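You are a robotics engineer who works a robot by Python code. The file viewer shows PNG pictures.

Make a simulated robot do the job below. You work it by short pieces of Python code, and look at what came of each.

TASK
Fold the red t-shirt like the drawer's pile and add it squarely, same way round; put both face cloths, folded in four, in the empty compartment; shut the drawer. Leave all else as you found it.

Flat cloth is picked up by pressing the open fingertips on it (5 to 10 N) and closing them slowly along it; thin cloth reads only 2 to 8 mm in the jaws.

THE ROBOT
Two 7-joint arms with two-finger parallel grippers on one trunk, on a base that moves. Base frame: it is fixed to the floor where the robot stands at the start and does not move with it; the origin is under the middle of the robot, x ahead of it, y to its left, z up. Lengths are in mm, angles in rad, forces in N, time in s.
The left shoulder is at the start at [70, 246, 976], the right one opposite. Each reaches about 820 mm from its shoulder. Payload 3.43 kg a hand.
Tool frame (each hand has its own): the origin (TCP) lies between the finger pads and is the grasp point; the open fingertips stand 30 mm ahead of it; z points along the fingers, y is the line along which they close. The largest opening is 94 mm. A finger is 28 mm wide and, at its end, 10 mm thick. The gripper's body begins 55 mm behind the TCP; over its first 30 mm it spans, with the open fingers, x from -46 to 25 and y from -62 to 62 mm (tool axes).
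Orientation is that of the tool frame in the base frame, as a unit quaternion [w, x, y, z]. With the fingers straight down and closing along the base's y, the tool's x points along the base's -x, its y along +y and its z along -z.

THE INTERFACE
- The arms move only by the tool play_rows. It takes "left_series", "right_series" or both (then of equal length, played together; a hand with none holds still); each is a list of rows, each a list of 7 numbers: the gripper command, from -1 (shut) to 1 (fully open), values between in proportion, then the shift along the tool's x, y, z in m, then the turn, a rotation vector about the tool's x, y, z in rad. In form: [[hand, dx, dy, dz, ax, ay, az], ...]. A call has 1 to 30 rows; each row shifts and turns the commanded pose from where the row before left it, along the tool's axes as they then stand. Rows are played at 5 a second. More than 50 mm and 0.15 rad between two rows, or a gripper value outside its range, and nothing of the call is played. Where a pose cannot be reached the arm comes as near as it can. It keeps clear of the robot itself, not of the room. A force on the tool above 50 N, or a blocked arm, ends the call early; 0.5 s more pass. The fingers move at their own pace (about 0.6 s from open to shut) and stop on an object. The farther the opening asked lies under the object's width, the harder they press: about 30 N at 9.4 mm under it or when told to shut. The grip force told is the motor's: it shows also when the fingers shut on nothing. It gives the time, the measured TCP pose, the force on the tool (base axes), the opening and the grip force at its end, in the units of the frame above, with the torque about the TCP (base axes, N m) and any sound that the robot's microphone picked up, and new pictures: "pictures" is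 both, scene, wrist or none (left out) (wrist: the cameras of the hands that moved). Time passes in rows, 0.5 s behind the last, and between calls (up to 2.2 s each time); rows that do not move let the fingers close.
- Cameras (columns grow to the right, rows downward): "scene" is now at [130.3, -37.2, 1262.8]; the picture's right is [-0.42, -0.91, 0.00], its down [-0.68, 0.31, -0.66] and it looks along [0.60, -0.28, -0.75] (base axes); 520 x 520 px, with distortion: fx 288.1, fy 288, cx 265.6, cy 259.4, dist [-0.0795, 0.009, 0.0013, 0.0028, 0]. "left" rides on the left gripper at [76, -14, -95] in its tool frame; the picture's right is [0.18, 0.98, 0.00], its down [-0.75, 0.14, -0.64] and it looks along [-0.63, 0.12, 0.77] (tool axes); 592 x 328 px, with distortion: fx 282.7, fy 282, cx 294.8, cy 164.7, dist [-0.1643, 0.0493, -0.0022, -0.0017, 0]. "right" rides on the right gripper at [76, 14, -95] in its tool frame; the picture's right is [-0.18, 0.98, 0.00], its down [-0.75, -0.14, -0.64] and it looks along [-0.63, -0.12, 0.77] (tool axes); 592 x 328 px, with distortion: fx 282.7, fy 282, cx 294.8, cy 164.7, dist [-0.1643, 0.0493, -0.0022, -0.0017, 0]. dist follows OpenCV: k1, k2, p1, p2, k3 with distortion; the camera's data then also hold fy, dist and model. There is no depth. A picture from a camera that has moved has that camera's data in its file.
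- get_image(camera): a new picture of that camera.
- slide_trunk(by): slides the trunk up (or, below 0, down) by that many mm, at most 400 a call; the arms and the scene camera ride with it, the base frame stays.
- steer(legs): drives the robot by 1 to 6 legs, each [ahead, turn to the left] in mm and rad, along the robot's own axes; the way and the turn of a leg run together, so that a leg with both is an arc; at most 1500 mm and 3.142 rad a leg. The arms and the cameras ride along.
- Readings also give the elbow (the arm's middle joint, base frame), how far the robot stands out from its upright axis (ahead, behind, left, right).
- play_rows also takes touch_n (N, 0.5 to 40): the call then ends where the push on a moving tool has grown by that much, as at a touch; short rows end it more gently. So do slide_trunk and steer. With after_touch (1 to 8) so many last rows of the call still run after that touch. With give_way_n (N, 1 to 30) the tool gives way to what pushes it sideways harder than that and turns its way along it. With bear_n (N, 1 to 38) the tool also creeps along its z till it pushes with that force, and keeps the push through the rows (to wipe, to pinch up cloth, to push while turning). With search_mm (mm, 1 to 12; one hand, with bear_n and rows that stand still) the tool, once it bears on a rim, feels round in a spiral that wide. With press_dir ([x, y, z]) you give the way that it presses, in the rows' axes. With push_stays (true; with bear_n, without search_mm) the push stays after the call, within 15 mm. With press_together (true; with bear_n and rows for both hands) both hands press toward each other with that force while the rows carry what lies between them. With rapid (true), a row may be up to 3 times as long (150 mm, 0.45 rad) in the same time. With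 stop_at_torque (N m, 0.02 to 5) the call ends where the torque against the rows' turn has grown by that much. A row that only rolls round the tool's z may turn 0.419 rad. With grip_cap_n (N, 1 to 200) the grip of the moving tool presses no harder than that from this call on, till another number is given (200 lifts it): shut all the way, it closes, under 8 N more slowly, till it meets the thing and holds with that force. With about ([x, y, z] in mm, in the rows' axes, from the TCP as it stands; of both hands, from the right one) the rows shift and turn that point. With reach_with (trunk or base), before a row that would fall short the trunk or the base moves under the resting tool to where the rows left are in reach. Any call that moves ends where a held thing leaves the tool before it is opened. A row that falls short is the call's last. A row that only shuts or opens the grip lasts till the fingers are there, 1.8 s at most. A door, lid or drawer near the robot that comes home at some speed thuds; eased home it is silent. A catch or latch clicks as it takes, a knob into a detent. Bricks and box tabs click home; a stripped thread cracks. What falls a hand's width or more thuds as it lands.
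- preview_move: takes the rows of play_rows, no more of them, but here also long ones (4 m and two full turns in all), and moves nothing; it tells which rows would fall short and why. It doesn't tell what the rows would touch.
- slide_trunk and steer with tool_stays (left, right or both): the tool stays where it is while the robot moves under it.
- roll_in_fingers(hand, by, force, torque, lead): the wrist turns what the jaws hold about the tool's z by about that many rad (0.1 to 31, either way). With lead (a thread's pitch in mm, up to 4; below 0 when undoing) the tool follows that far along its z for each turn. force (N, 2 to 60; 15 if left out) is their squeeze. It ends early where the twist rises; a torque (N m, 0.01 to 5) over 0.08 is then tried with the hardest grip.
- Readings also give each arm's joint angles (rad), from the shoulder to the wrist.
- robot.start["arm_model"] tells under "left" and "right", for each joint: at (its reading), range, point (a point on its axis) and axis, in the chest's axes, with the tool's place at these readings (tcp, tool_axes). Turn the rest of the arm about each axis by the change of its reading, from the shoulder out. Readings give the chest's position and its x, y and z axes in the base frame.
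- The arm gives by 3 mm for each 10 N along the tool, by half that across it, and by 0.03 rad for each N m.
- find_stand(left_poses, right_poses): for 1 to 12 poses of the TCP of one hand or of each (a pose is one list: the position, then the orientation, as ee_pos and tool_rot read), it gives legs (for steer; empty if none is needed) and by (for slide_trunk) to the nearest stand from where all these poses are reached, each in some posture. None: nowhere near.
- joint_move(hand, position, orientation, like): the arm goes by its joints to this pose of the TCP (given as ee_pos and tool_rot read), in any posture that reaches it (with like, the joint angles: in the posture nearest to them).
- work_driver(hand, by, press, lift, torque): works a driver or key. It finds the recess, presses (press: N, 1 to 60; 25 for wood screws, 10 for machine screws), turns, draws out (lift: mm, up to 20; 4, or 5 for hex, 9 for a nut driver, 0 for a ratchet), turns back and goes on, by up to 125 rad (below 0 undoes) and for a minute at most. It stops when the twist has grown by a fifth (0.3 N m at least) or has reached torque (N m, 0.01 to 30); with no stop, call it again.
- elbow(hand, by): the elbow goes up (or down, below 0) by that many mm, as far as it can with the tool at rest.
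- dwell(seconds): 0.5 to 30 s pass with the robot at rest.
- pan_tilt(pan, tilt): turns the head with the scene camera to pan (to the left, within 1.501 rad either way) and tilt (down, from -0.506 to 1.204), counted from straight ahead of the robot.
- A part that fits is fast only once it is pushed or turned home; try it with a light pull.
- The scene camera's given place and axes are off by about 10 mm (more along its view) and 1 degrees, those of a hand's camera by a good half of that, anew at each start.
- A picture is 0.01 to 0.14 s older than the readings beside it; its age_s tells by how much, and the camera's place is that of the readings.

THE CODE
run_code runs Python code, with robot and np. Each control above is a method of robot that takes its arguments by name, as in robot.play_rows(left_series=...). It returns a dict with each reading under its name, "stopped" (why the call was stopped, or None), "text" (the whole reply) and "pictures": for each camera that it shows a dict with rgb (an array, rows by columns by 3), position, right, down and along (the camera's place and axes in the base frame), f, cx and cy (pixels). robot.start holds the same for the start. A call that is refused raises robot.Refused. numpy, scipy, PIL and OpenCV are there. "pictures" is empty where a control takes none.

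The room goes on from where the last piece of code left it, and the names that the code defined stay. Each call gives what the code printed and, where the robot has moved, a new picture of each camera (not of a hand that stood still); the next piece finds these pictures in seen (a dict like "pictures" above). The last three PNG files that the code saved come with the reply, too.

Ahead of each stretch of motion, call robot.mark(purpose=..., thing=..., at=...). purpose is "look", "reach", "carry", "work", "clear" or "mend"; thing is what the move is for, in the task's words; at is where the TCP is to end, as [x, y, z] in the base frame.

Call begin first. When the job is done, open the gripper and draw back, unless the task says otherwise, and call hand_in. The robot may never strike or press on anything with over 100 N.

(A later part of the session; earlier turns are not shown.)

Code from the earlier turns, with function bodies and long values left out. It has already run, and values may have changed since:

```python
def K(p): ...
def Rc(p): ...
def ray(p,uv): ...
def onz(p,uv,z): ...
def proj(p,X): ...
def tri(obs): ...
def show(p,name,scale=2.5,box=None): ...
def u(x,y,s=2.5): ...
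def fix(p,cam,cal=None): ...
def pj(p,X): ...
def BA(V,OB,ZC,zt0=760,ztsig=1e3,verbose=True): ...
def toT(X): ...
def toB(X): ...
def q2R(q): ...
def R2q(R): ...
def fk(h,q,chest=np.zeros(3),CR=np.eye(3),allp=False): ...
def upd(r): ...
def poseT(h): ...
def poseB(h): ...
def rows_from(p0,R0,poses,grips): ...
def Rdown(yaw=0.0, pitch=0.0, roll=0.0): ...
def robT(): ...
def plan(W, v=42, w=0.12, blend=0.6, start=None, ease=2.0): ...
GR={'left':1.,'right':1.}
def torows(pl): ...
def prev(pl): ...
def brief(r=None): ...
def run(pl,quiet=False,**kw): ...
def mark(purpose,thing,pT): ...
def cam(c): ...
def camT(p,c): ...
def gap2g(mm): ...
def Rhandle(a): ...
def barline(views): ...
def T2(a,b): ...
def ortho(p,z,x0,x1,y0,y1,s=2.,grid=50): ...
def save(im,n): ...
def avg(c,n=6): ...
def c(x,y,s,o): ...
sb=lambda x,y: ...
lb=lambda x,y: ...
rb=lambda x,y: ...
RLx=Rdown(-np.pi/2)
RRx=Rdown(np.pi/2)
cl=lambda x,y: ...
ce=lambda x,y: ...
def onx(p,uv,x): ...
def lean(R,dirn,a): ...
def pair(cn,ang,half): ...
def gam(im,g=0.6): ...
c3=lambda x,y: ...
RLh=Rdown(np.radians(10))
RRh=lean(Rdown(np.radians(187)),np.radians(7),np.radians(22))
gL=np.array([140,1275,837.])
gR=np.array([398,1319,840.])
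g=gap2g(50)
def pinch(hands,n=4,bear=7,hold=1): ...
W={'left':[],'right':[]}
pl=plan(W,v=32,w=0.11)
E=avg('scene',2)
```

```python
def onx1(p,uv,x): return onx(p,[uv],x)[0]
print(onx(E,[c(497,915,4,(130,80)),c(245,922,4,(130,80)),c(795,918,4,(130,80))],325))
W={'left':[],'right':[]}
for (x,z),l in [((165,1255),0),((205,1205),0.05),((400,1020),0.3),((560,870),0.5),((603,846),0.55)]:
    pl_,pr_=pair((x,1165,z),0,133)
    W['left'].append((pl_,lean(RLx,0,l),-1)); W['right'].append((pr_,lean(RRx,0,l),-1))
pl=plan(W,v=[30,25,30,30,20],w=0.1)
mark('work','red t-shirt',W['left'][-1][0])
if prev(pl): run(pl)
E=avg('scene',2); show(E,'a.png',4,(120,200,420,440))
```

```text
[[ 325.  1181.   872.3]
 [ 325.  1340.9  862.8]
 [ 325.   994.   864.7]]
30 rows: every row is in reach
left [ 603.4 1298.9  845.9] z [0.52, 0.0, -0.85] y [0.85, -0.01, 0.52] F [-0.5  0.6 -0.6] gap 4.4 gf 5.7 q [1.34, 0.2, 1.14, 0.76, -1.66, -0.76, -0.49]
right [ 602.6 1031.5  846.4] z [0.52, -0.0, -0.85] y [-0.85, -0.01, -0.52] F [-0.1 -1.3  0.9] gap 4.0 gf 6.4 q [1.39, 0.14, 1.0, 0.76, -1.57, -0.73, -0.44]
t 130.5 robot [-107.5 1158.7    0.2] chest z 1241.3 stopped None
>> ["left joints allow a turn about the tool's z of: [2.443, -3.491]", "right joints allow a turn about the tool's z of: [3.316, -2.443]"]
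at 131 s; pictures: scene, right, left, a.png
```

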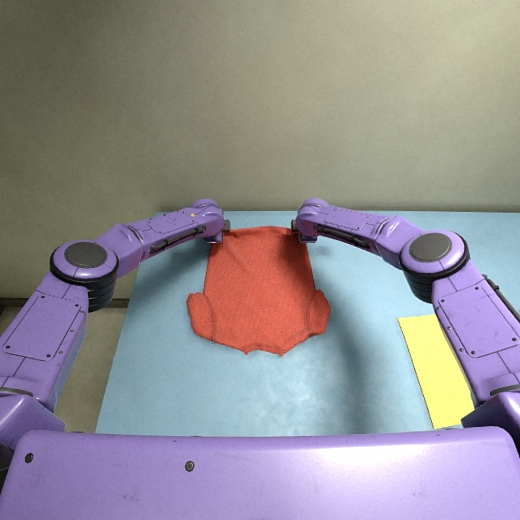

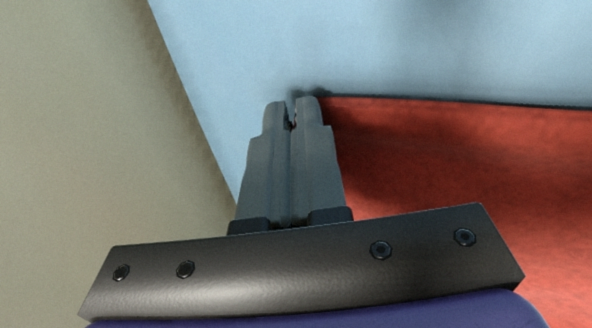

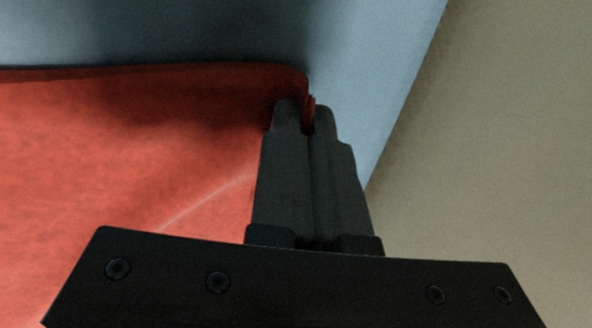

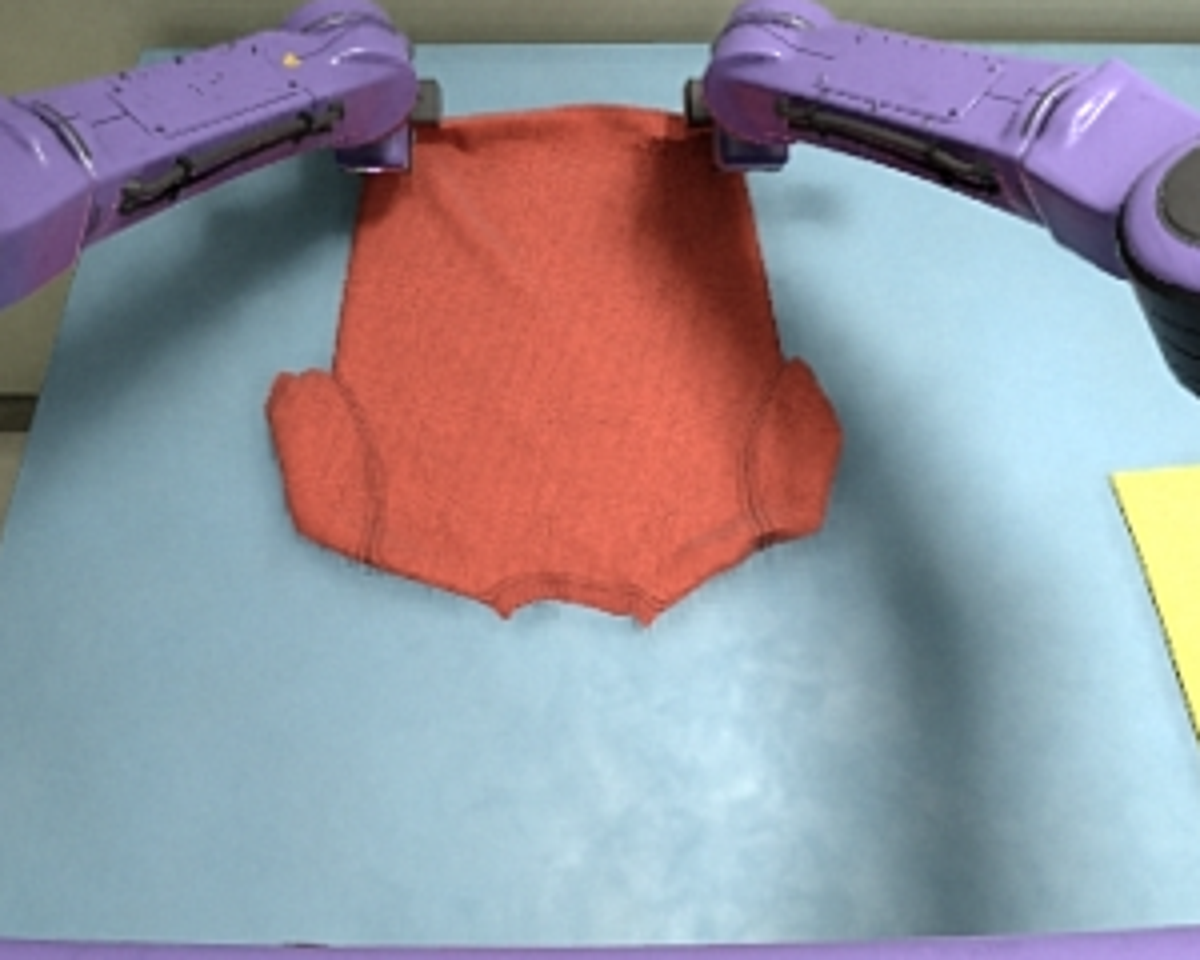

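```python
pL,RL_=poseT('left'); pR,RR_=poseT('right')
mark('clear','red t-shirt',[400,1400,980])
upd(robot.play_rows(left_series=[[gap2g(32),0,0,0,0,0,0]],right_series=[[gap2g(32),0,0,0,0,0,0]])); GR.update(left=gap2g(32),right=gap2g(32))
pl=plan({'left':[(pL+[-12,22,55],RL_,None),([400,1400,980],RLx,1)],'right':[(pR+[-12,-22,55],RR_,None),([400,935,980],RRx,1)]},v=[22,38],w=0.13)
if prev(pl): run(pl)
E=avg('scene',4); EL=avg('left',2); ER=avg('right',2)
save(ortho(E,803,150,680,920,1420,2.2),'a.png'); show(ER,'b.png',3,(60,0,560,250)); show(EL,'c.png',3,(60,0,560,250))
```

```text
11 rows: every row is in reach
left [ 399.9 1400.1  978.6] z [0.01, -0.0, -1.0] y [1.0, -0.0, 0.01] F [-0.3 -0.3 -0.6] gap 91.8 gf 0.2 q [1.78, 0.9, 1.11, 1.76, -1.07, -1.48, -0.32]
right [399.3 935.3 978.4] z [0.01, 0.01, -1.0] y [-1.0, 0.0, -0.01] F [-0.1 -0.1  0.1] gap 94.0 gf 0.2 q [1.9, 0.81, 0.96, 1.77, -1.02, -1.37, -0.32]
t 134.1 robot [-107.4 1158.8    0.2] chest z 1241.6 stopped None
>> ["left joints allow a turn about the tool's z of: [2.793, -4.712]", "right joints allow a turn about the tool's z of: [4.712, -2.793]"]
at 134 s; pictures: scene, right, left, a.png, b.png, c.png
```

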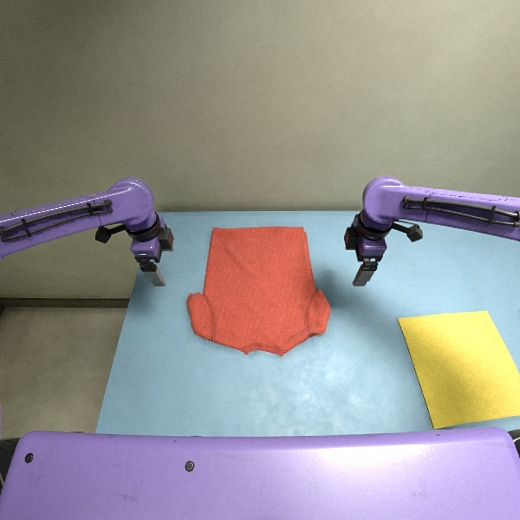

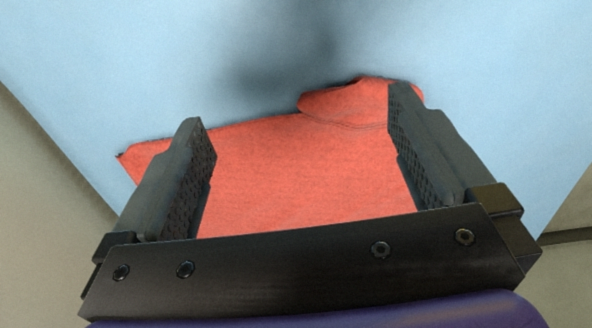

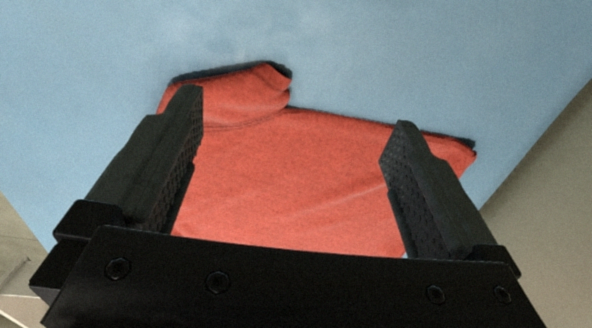

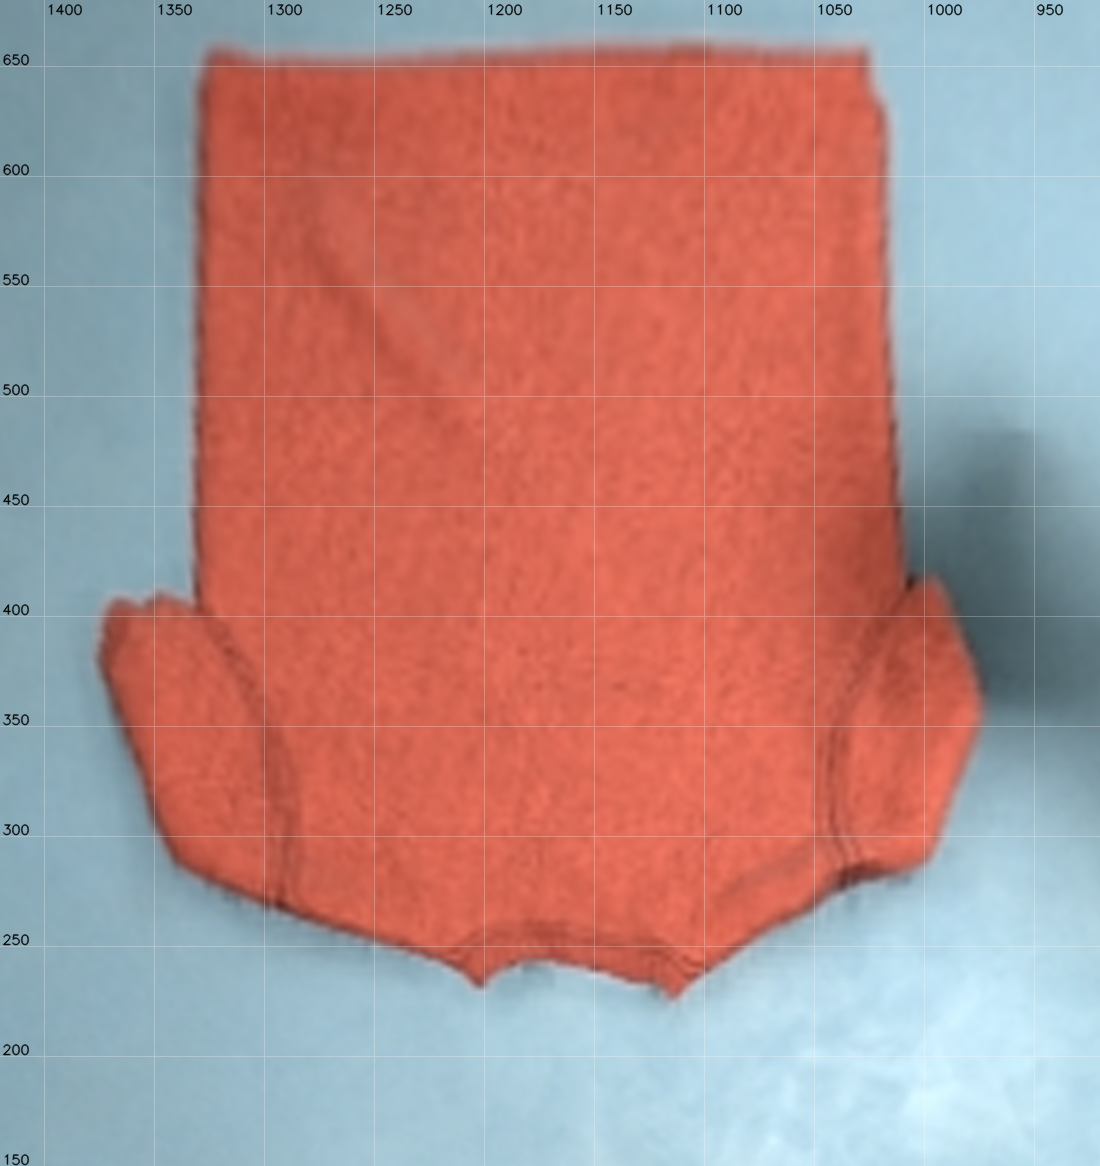

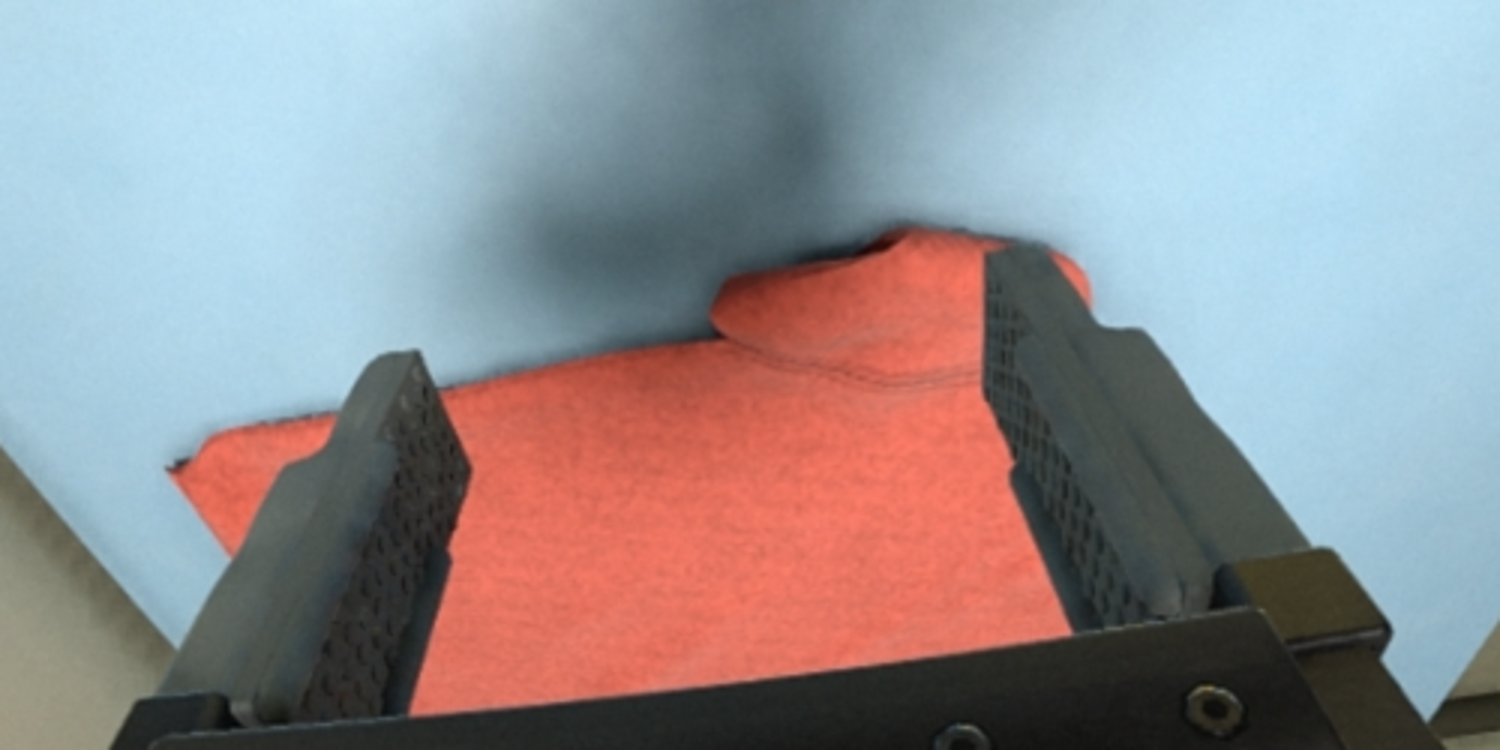

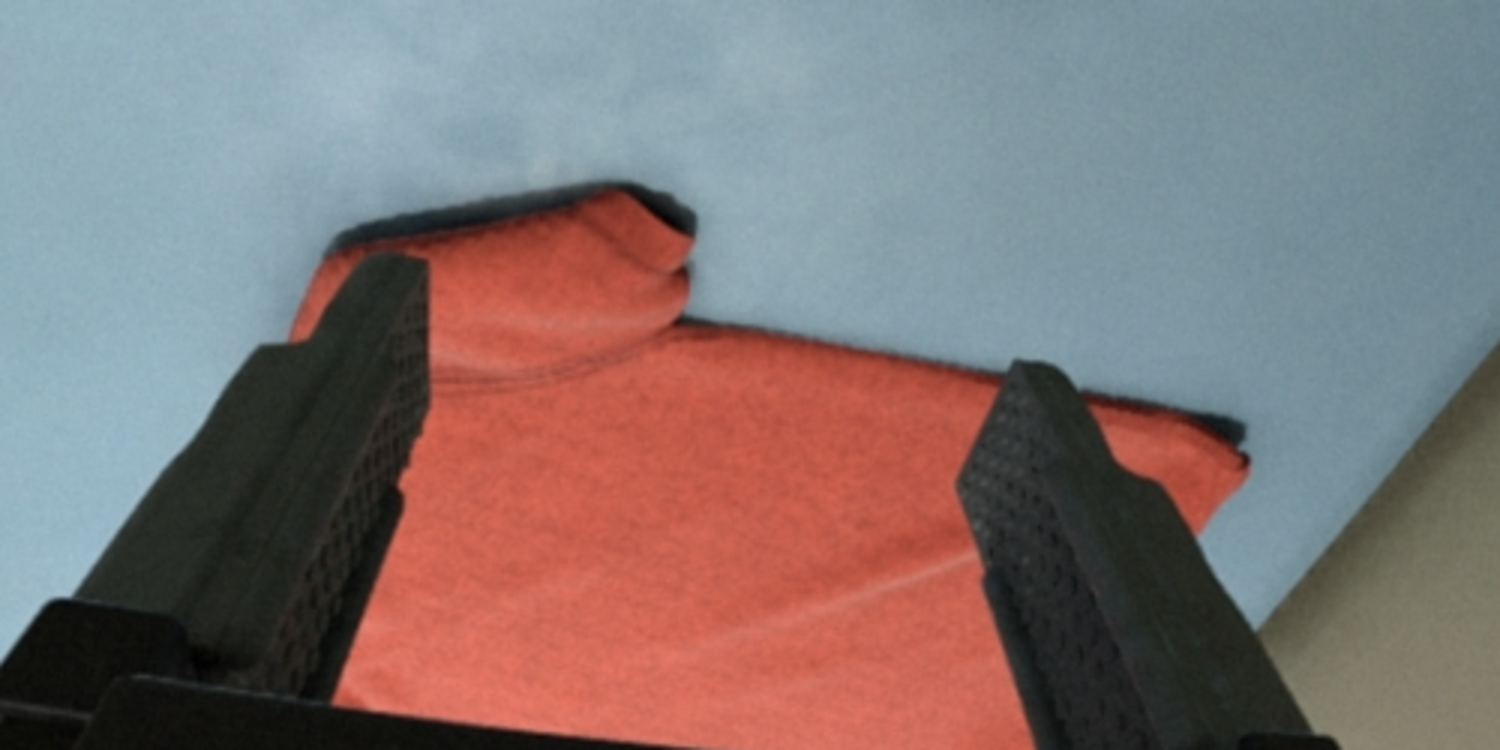

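```python
RLs=Rdown(np.radians(-108)); RRs=Rdown(np.radians(112)); g=gap2g(46)
gL=np.array([280,1280,838.]); gR=np.array([290,1050,839.])
pl=plan({'left':[(gL+[10,10,45],RLs,g),(gL,RLs,g)],'right':[(gR+[10,-10,45],RRs,g),(gR,RRs,g)]},v=[35,18])
mark('reach','red t-shirt',gL)
if prev(pl):
    run(pl,quiet=True)
    r=upd(robot.play_rows(left_series=[[g,0,0,0,0,0,0]]*4,right_series=[[g,0,0,0,0,0,0]]*4,bear_n=7)); brief(r)
```

```text
10 rows: every row is in reach
left [ 280.6 1278.7  832.4] z [0.0, -0.0, -1.0] y [0.95, -0.31, 0.0] F [-0.9  1.1  5.5] gap 45.7 gf 0.0 q [1.48, 0.62, 1.0, 1.92, -1.56, -1.2, -0.14]
right [ 288.9 1050.5  833.1] z [-0.0, -0.0, -1.0] y [-0.93, -0.37, 0.0] F [ 0.1 -0.4  1.7] gap 45.8 gf 0.7 q [1.59, 0.5, 0.89, 1.88, -1.49, -1.1, -0.21]
t 137.7 robot [-107.4 1158.8    0.2] chest z 1241.6 stopped None
>> ['left_mean force: [-0.09, 0.33, 1.33]', 'right_mean force: [-0.1, -0.16, 0.78]', "left joints allow a turn about the tool's z of: [2.793, -3.142]", "right joints allow a turn about the tool's z of: [4.538, -2.793]"]
at 138 s; pictures: scene, right, left
```

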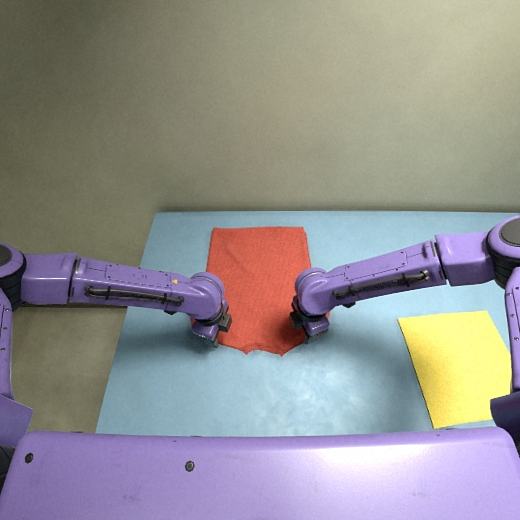

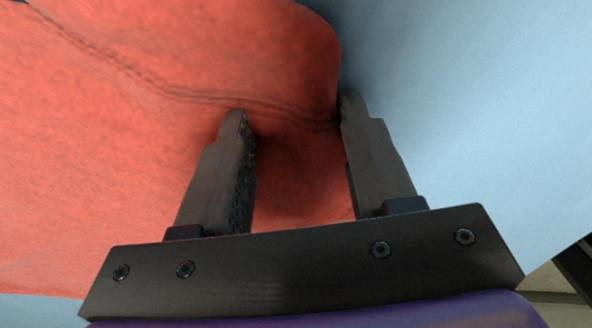

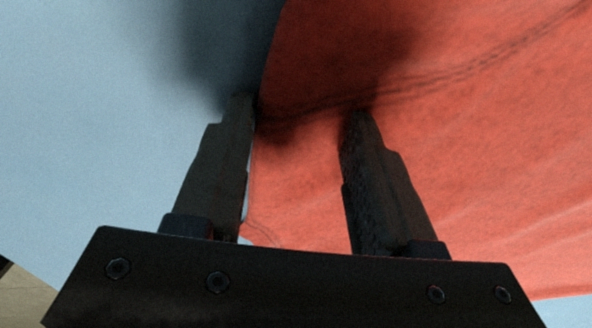

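```python
pinch(['left','right'],n=3)
RL2=Rdown(np.radians(-100)); RR2=Rdown(np.radians(100))
mark('work','red t-shirt',[325,1283,1040])
run(plan({'left':[([300,1281,900],RLs,-1),([325,1283,1040],RL2,-1)],'right':[([305,1048,900],RRs,-1),([325,1046,1040],RR2,-1)]},v=22))
E=avg('scene',2); show(E,'a.png',4,(120,180,420,400))
```

```text
left [ 280.2 1278.6  832.3] z [0.01, 0.0, -1.0] y [0.95, -0.31, 0.01] F [-0.1 -1.1  6.9] gap 5.9 gf 3.3 q [1.48, 0.62, 1.0, 1.92, -1.57, -1.2, -0.14]
right [ 289.1 1050.3  832.2] z [-0.0, 0.01, -1.0] y [-0.93, -0.37, 0.0] F [0.7 0.9 7.1] gap 3.8 gf 29.5 q [1.59, 0.51, 0.89, 1.88, -1.49, -1.08, -0.22]
t 144.5 robot [-107.4 1158.8    0.2] chest z 1241.5 stopped None
>> ['left_mean force: [-0.25, -0.48, 7.02]', 'right_mean force: [0.8, 0.03, 6.78]', "left joints allow a turn about the tool's z of: [2.793, -3.142]", "right joints allow a turn about the tool's z of: [4.538, -2.793]"]
left [ 326.5 1283.7 1037. ] z [-0.01, -0.0, -1.0] y [0.98, -0.17, -0.01] F [-0.3 -0.6 -1.2] gap 3.5 gf 30.4 q [1.93, 0.73, 1.15, 2.01, -0.94, -1.55, -0.09]
right [ 325.5 1047.  1037.9] z [0.0, -0.0, -1.0] y [-0.98, -0.18, 0.0] F [-0.4  0.6  0.1] gap 3.7 gf 30.4 q [2.05, 0.63, 1.02, 2.0, -0.9, -1.42, -0.11]
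t 147.5 robot [-107.5 1158.7    0.2] chest z 1240.9 stopped None
>> ["left joints allow a turn about the tool's z of: [3.491, -4.363]", "right joints allow a turn about the tool's z of: [4.363, -3.665]"]
at 148 s; pictures: scene, right, left, a.png
```

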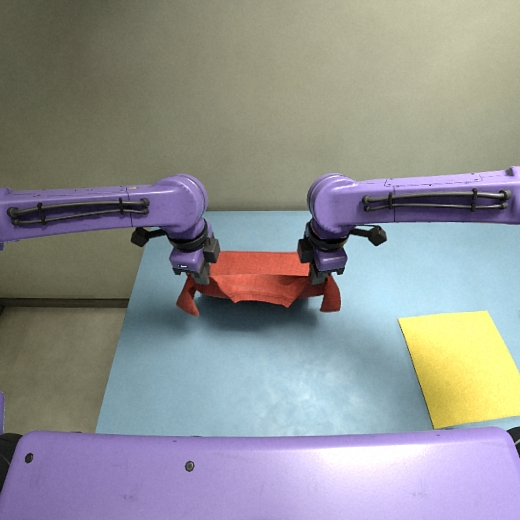

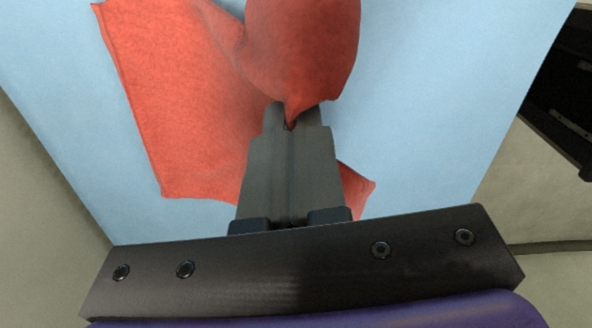

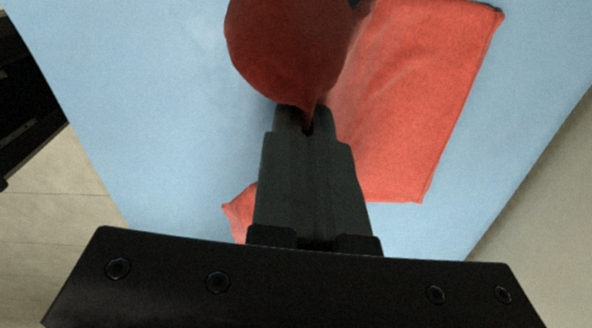

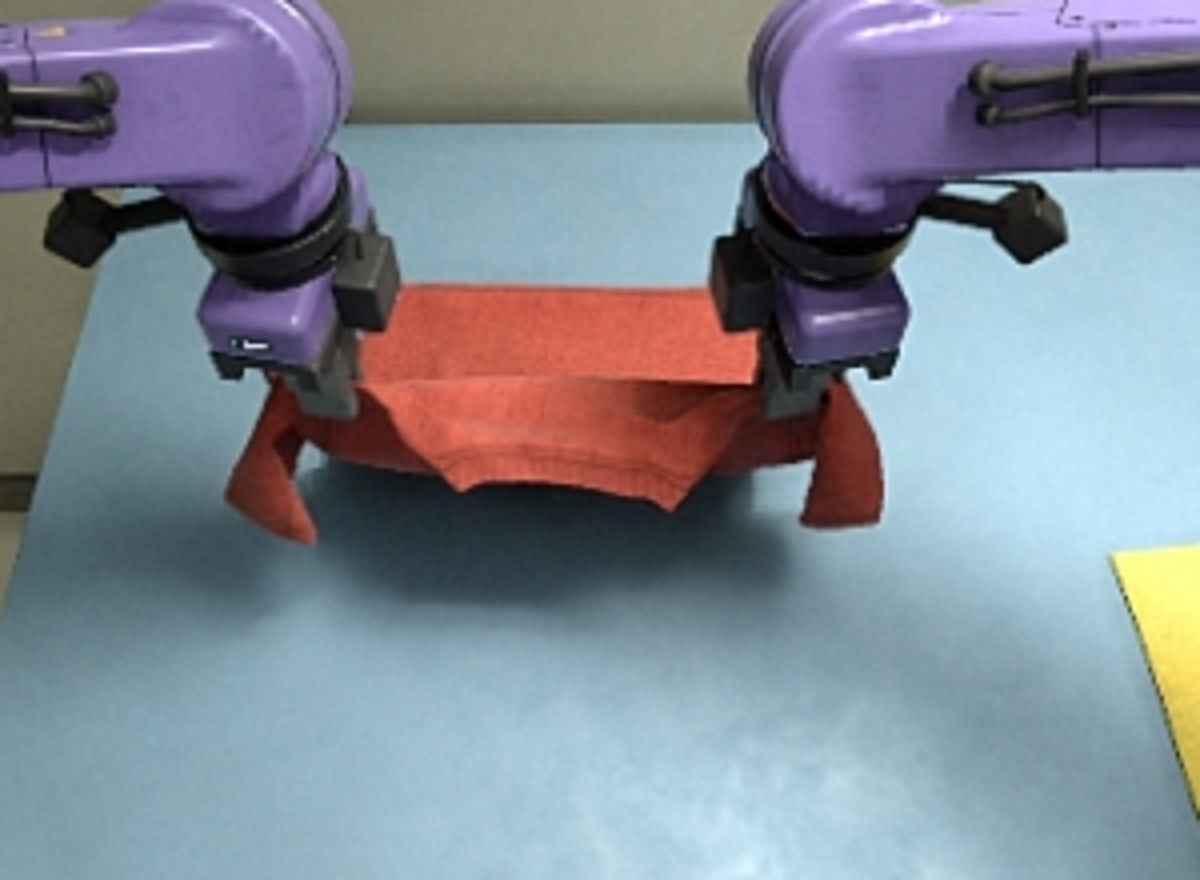

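```python
RL3=Rdown(np.radians(-140)); RR3=Rdown(np.radians(140))
mark('work','red t-shirt',[450,1283,1045])
pl=plan({'left':[([450,1283,1045],RL3,-1)],'right':[([450,1047,1045],RR3,-1)]},v=25)
if prev(pl): run(pl)
E=avg('scene',2); show(E,'a.png',4,(120,160,420,380))
```

```text
8 rows: every row is in reach
left [ 450.2 1283.6 1045. ] z [0.0, -0.0, -1.0] y [0.65, -0.76, 0.0] F [-1.1 -1.3 -0.6] gap 3.5 gf 30.3 q [1.75, 0.53, 1.31, 1.47, -0.88, -1.7, -1.02]
right [ 449.9 1046.8 1044.3] z [-0.0, -0.0, -1.0] y [-0.65, -0.76, 0.0] F [-0.6  0.8  0.1] gap 3.7 gf 29.7 q [1.83, 0.47, 1.2, 1.45, -0.82, -1.62, -1.04]
t 149.7 robot [-107.5 1158.7    0.2] chest z 1241.7 stopped None
>> ["left joints allow a turn about the tool's z of: [2.269, -5.061]", "right joints allow a turn about the tool's z of: [4.887, -2.269]"]
at 151 s; pictures: scene, right, left, a.png
```

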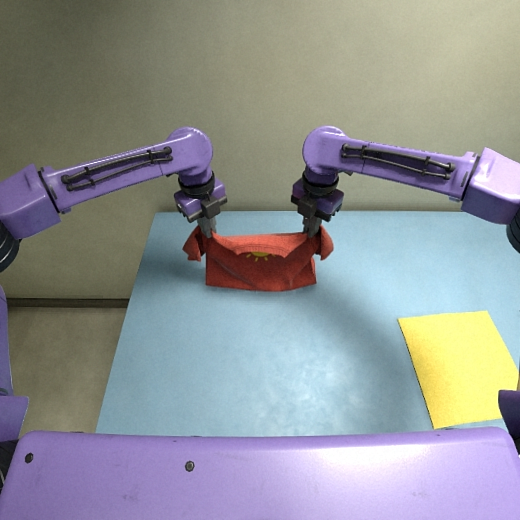

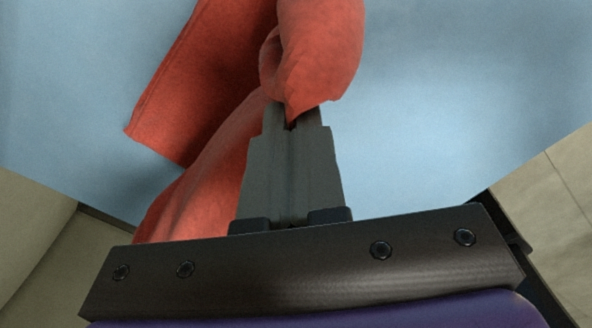

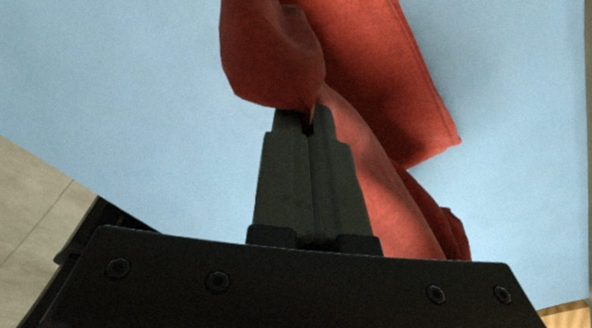

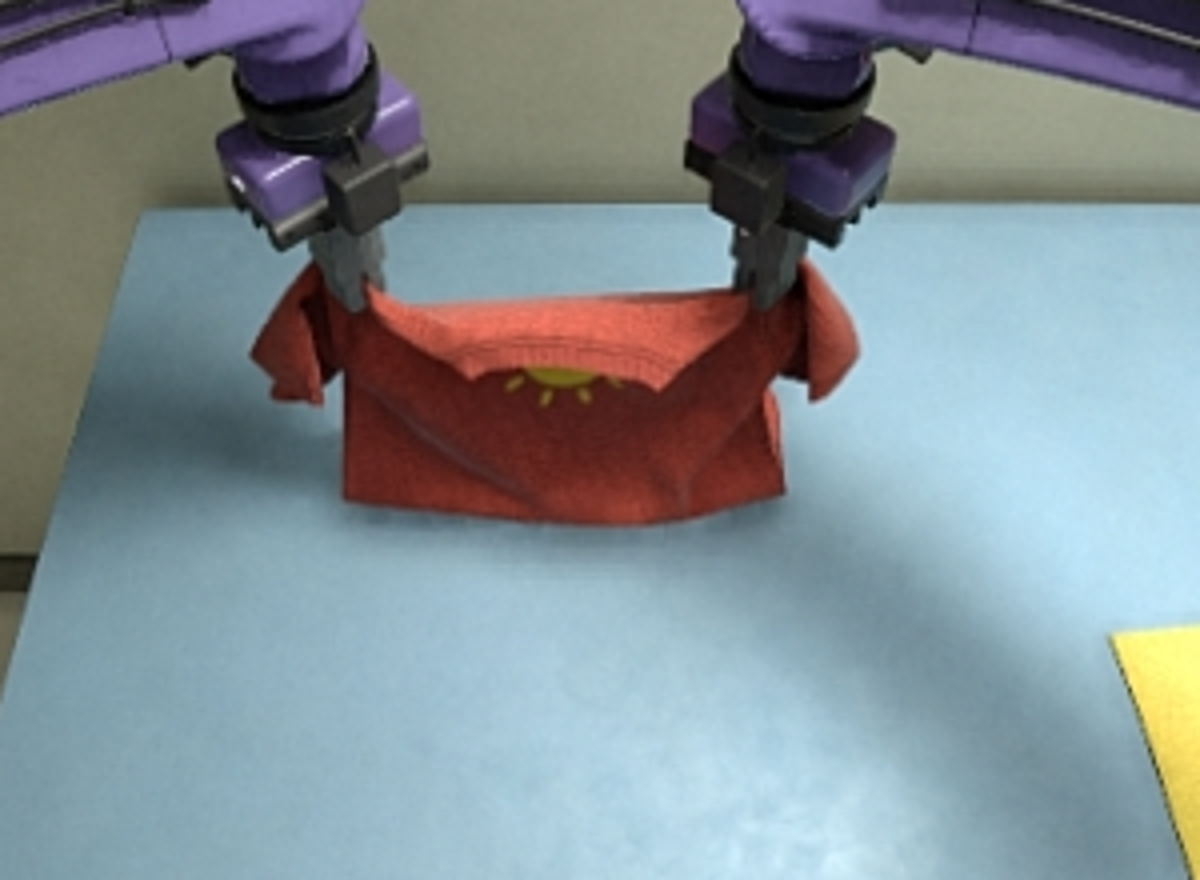

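```python
EL=cam('left'); ER=cam('right')
hl=onz(EL,(461,143),803); hr=onz(ER,(123,131),803); print(hl,hr)
xe=(hl[0]+hr[0])/2-375-8; yc=(hl[1]+hr[1])/2; print(xe,yc)
```

```text
[548.1 997.2 803. ] [ 557.2 1315.   803. ]
169.61648006792575 1156.1075914472776
at 151 s; pictures: none, as the robot has not moved
```

```python
mark('work','red t-shirt',[172,1279,838])
RL4=Rdown(np.radians(-125)); RR4=Rdown(np.radians(125))
pl=plan({'left':[([360,1280,985],RL3,-1),([250,1279,900],RL4,-1),([172,1279,840],RLs,-1)],'right':[([358,1042,985],RR3,-1),([248,1041,900],RR4,-1),([170,1041,840],RRs,-1)]},v=26)
if prev(pl): run(pl)
E=avg('scene',2); show(E,'a.png',4,(120,220,420,440))
```

```text
16 rows: every row is in reach
left [ 170.9 1280.6  841.4] z [-0.0, -0.0, -1.0] y [0.95, -0.31, -0.0] F [ 0.1 -0.6  0.3] gap 3.5 gf 30.2 q [1.41, 0.72, 0.96, 2.26, -1.78, -1.34, 0.2]
right [ 170.8 1040.1  839.8] z [0.0, -0.0, -1.0] y [-0.92, -0.38, -0.0] F [0.5 0.4 0.9] gap 3.7 gf 29.7 q [1.53, 0.62, 0.85, 2.26, -1.79, -1.23, 0.18]
t 154.8 robot [-107.4 1158.8    0.2] chest z 1241.6 stopped None
>> ["left joints allow a turn about the tool's z of: [3.316, -2.793]", "right joints allow a turn about the tool's z of: [2.793, -4.014]"]
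at 155 s; pictures: scene, right, left, a.png
```

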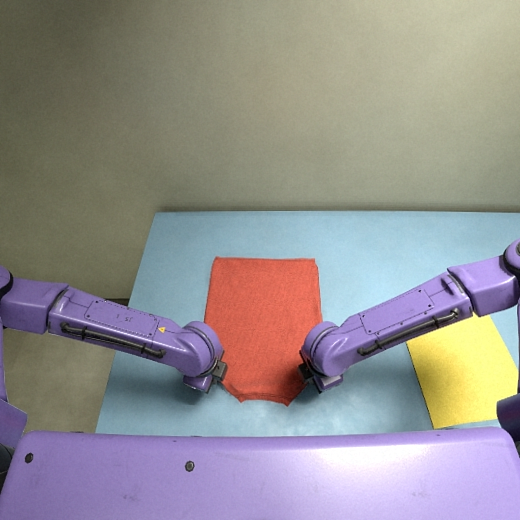

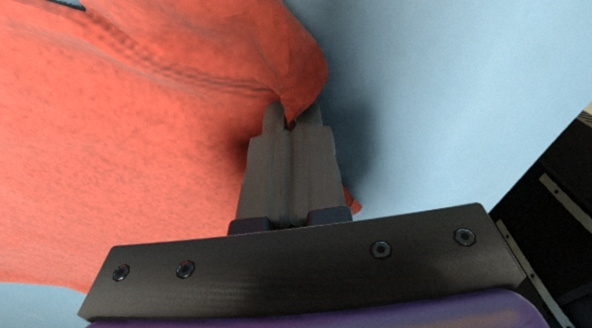

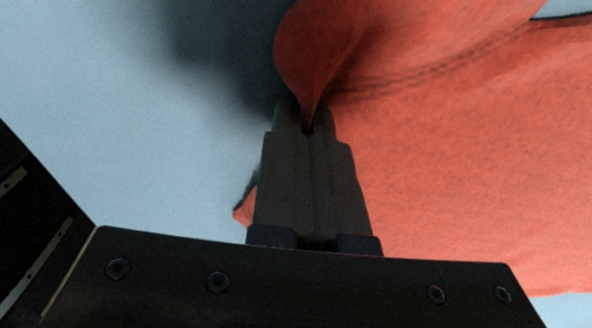

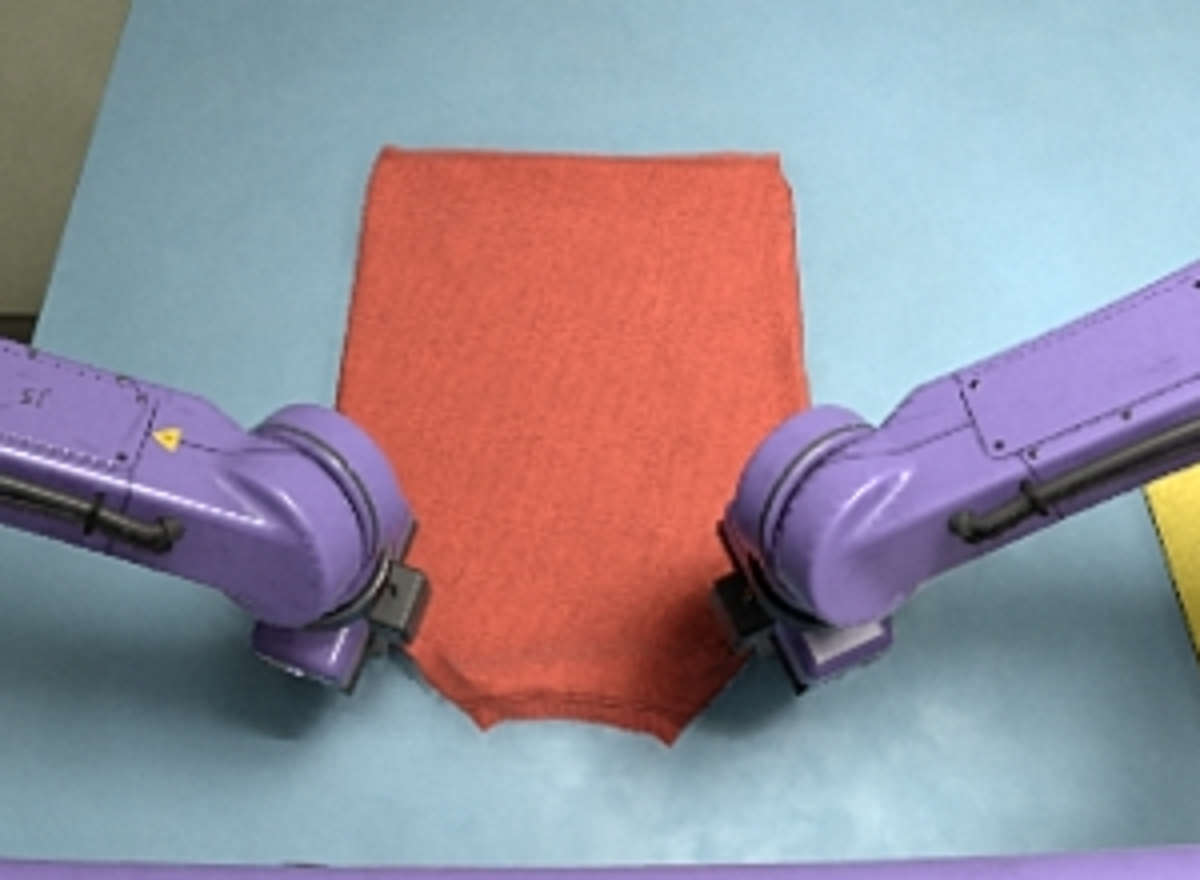

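```python
pL,RL_=poseT('left'); pR,RR_=poseT('right')
mark('clear','red t-shirt',[260,1430,960])
upd(robot.play_rows(left_series=[[gap2g(45),0,0,0,0,0,0]],right_series=[[gap2g(45),0,0,0,0,0,0]])); GR.update(left=gap2g(45),right=gap2g(45))
pl=plan({'left':[(pL+[-5,5,60],RL_,None),([290,1410,960],RLx,1)],'right':[(pR+[-5,-5,60],RR_,None),([290,910,960],RRx,1)]},v=[22,38],w=0.13)
if prev(pl): run(pl)
E=avg('scene',4); EL=avg('left',2); ER=avg('right',2)
save(ortho(E,803,70,600,900,1420,2.2),'a.png'); show(ER,'b.png',3,(60,0,560,250)); show(EL,'c.png',3,(60,0,560,250))
```

```text
10 rows: every row is in reach
left [ 290.5 1410.   960.2] z [-0.0, -0.0, -1.0] y [1.0, -0.0, -0.0] F [-0.6 -0.5 -0.2] gap 94.0 gf 0.0 q [1.78, 1.18, 1.05, 2.18, -1.25, -1.5, -0.14]
right [289.9 910.1 960. ] z [-0.0, -0.0, -1.0] y [-1.0, -0.0, 0.0] F [-0.2 -0.1  0.3] gap 92.1 gf 0.0 q [1.96, 1.12, 0.86, 2.19, -1.24, -1.4, -0.14]
t 158.1 robot [-107.5 1158.7    0.2] chest z 1241.0 stopped None
>> ["left joints allow a turn about the tool's z of: [2.793, -3.142]", "right joints allow a turn about the tool's z of: [5.061, -2.793]"]
at 158 s; pictures: scene, right, left, a.png, b.png, c.png
```

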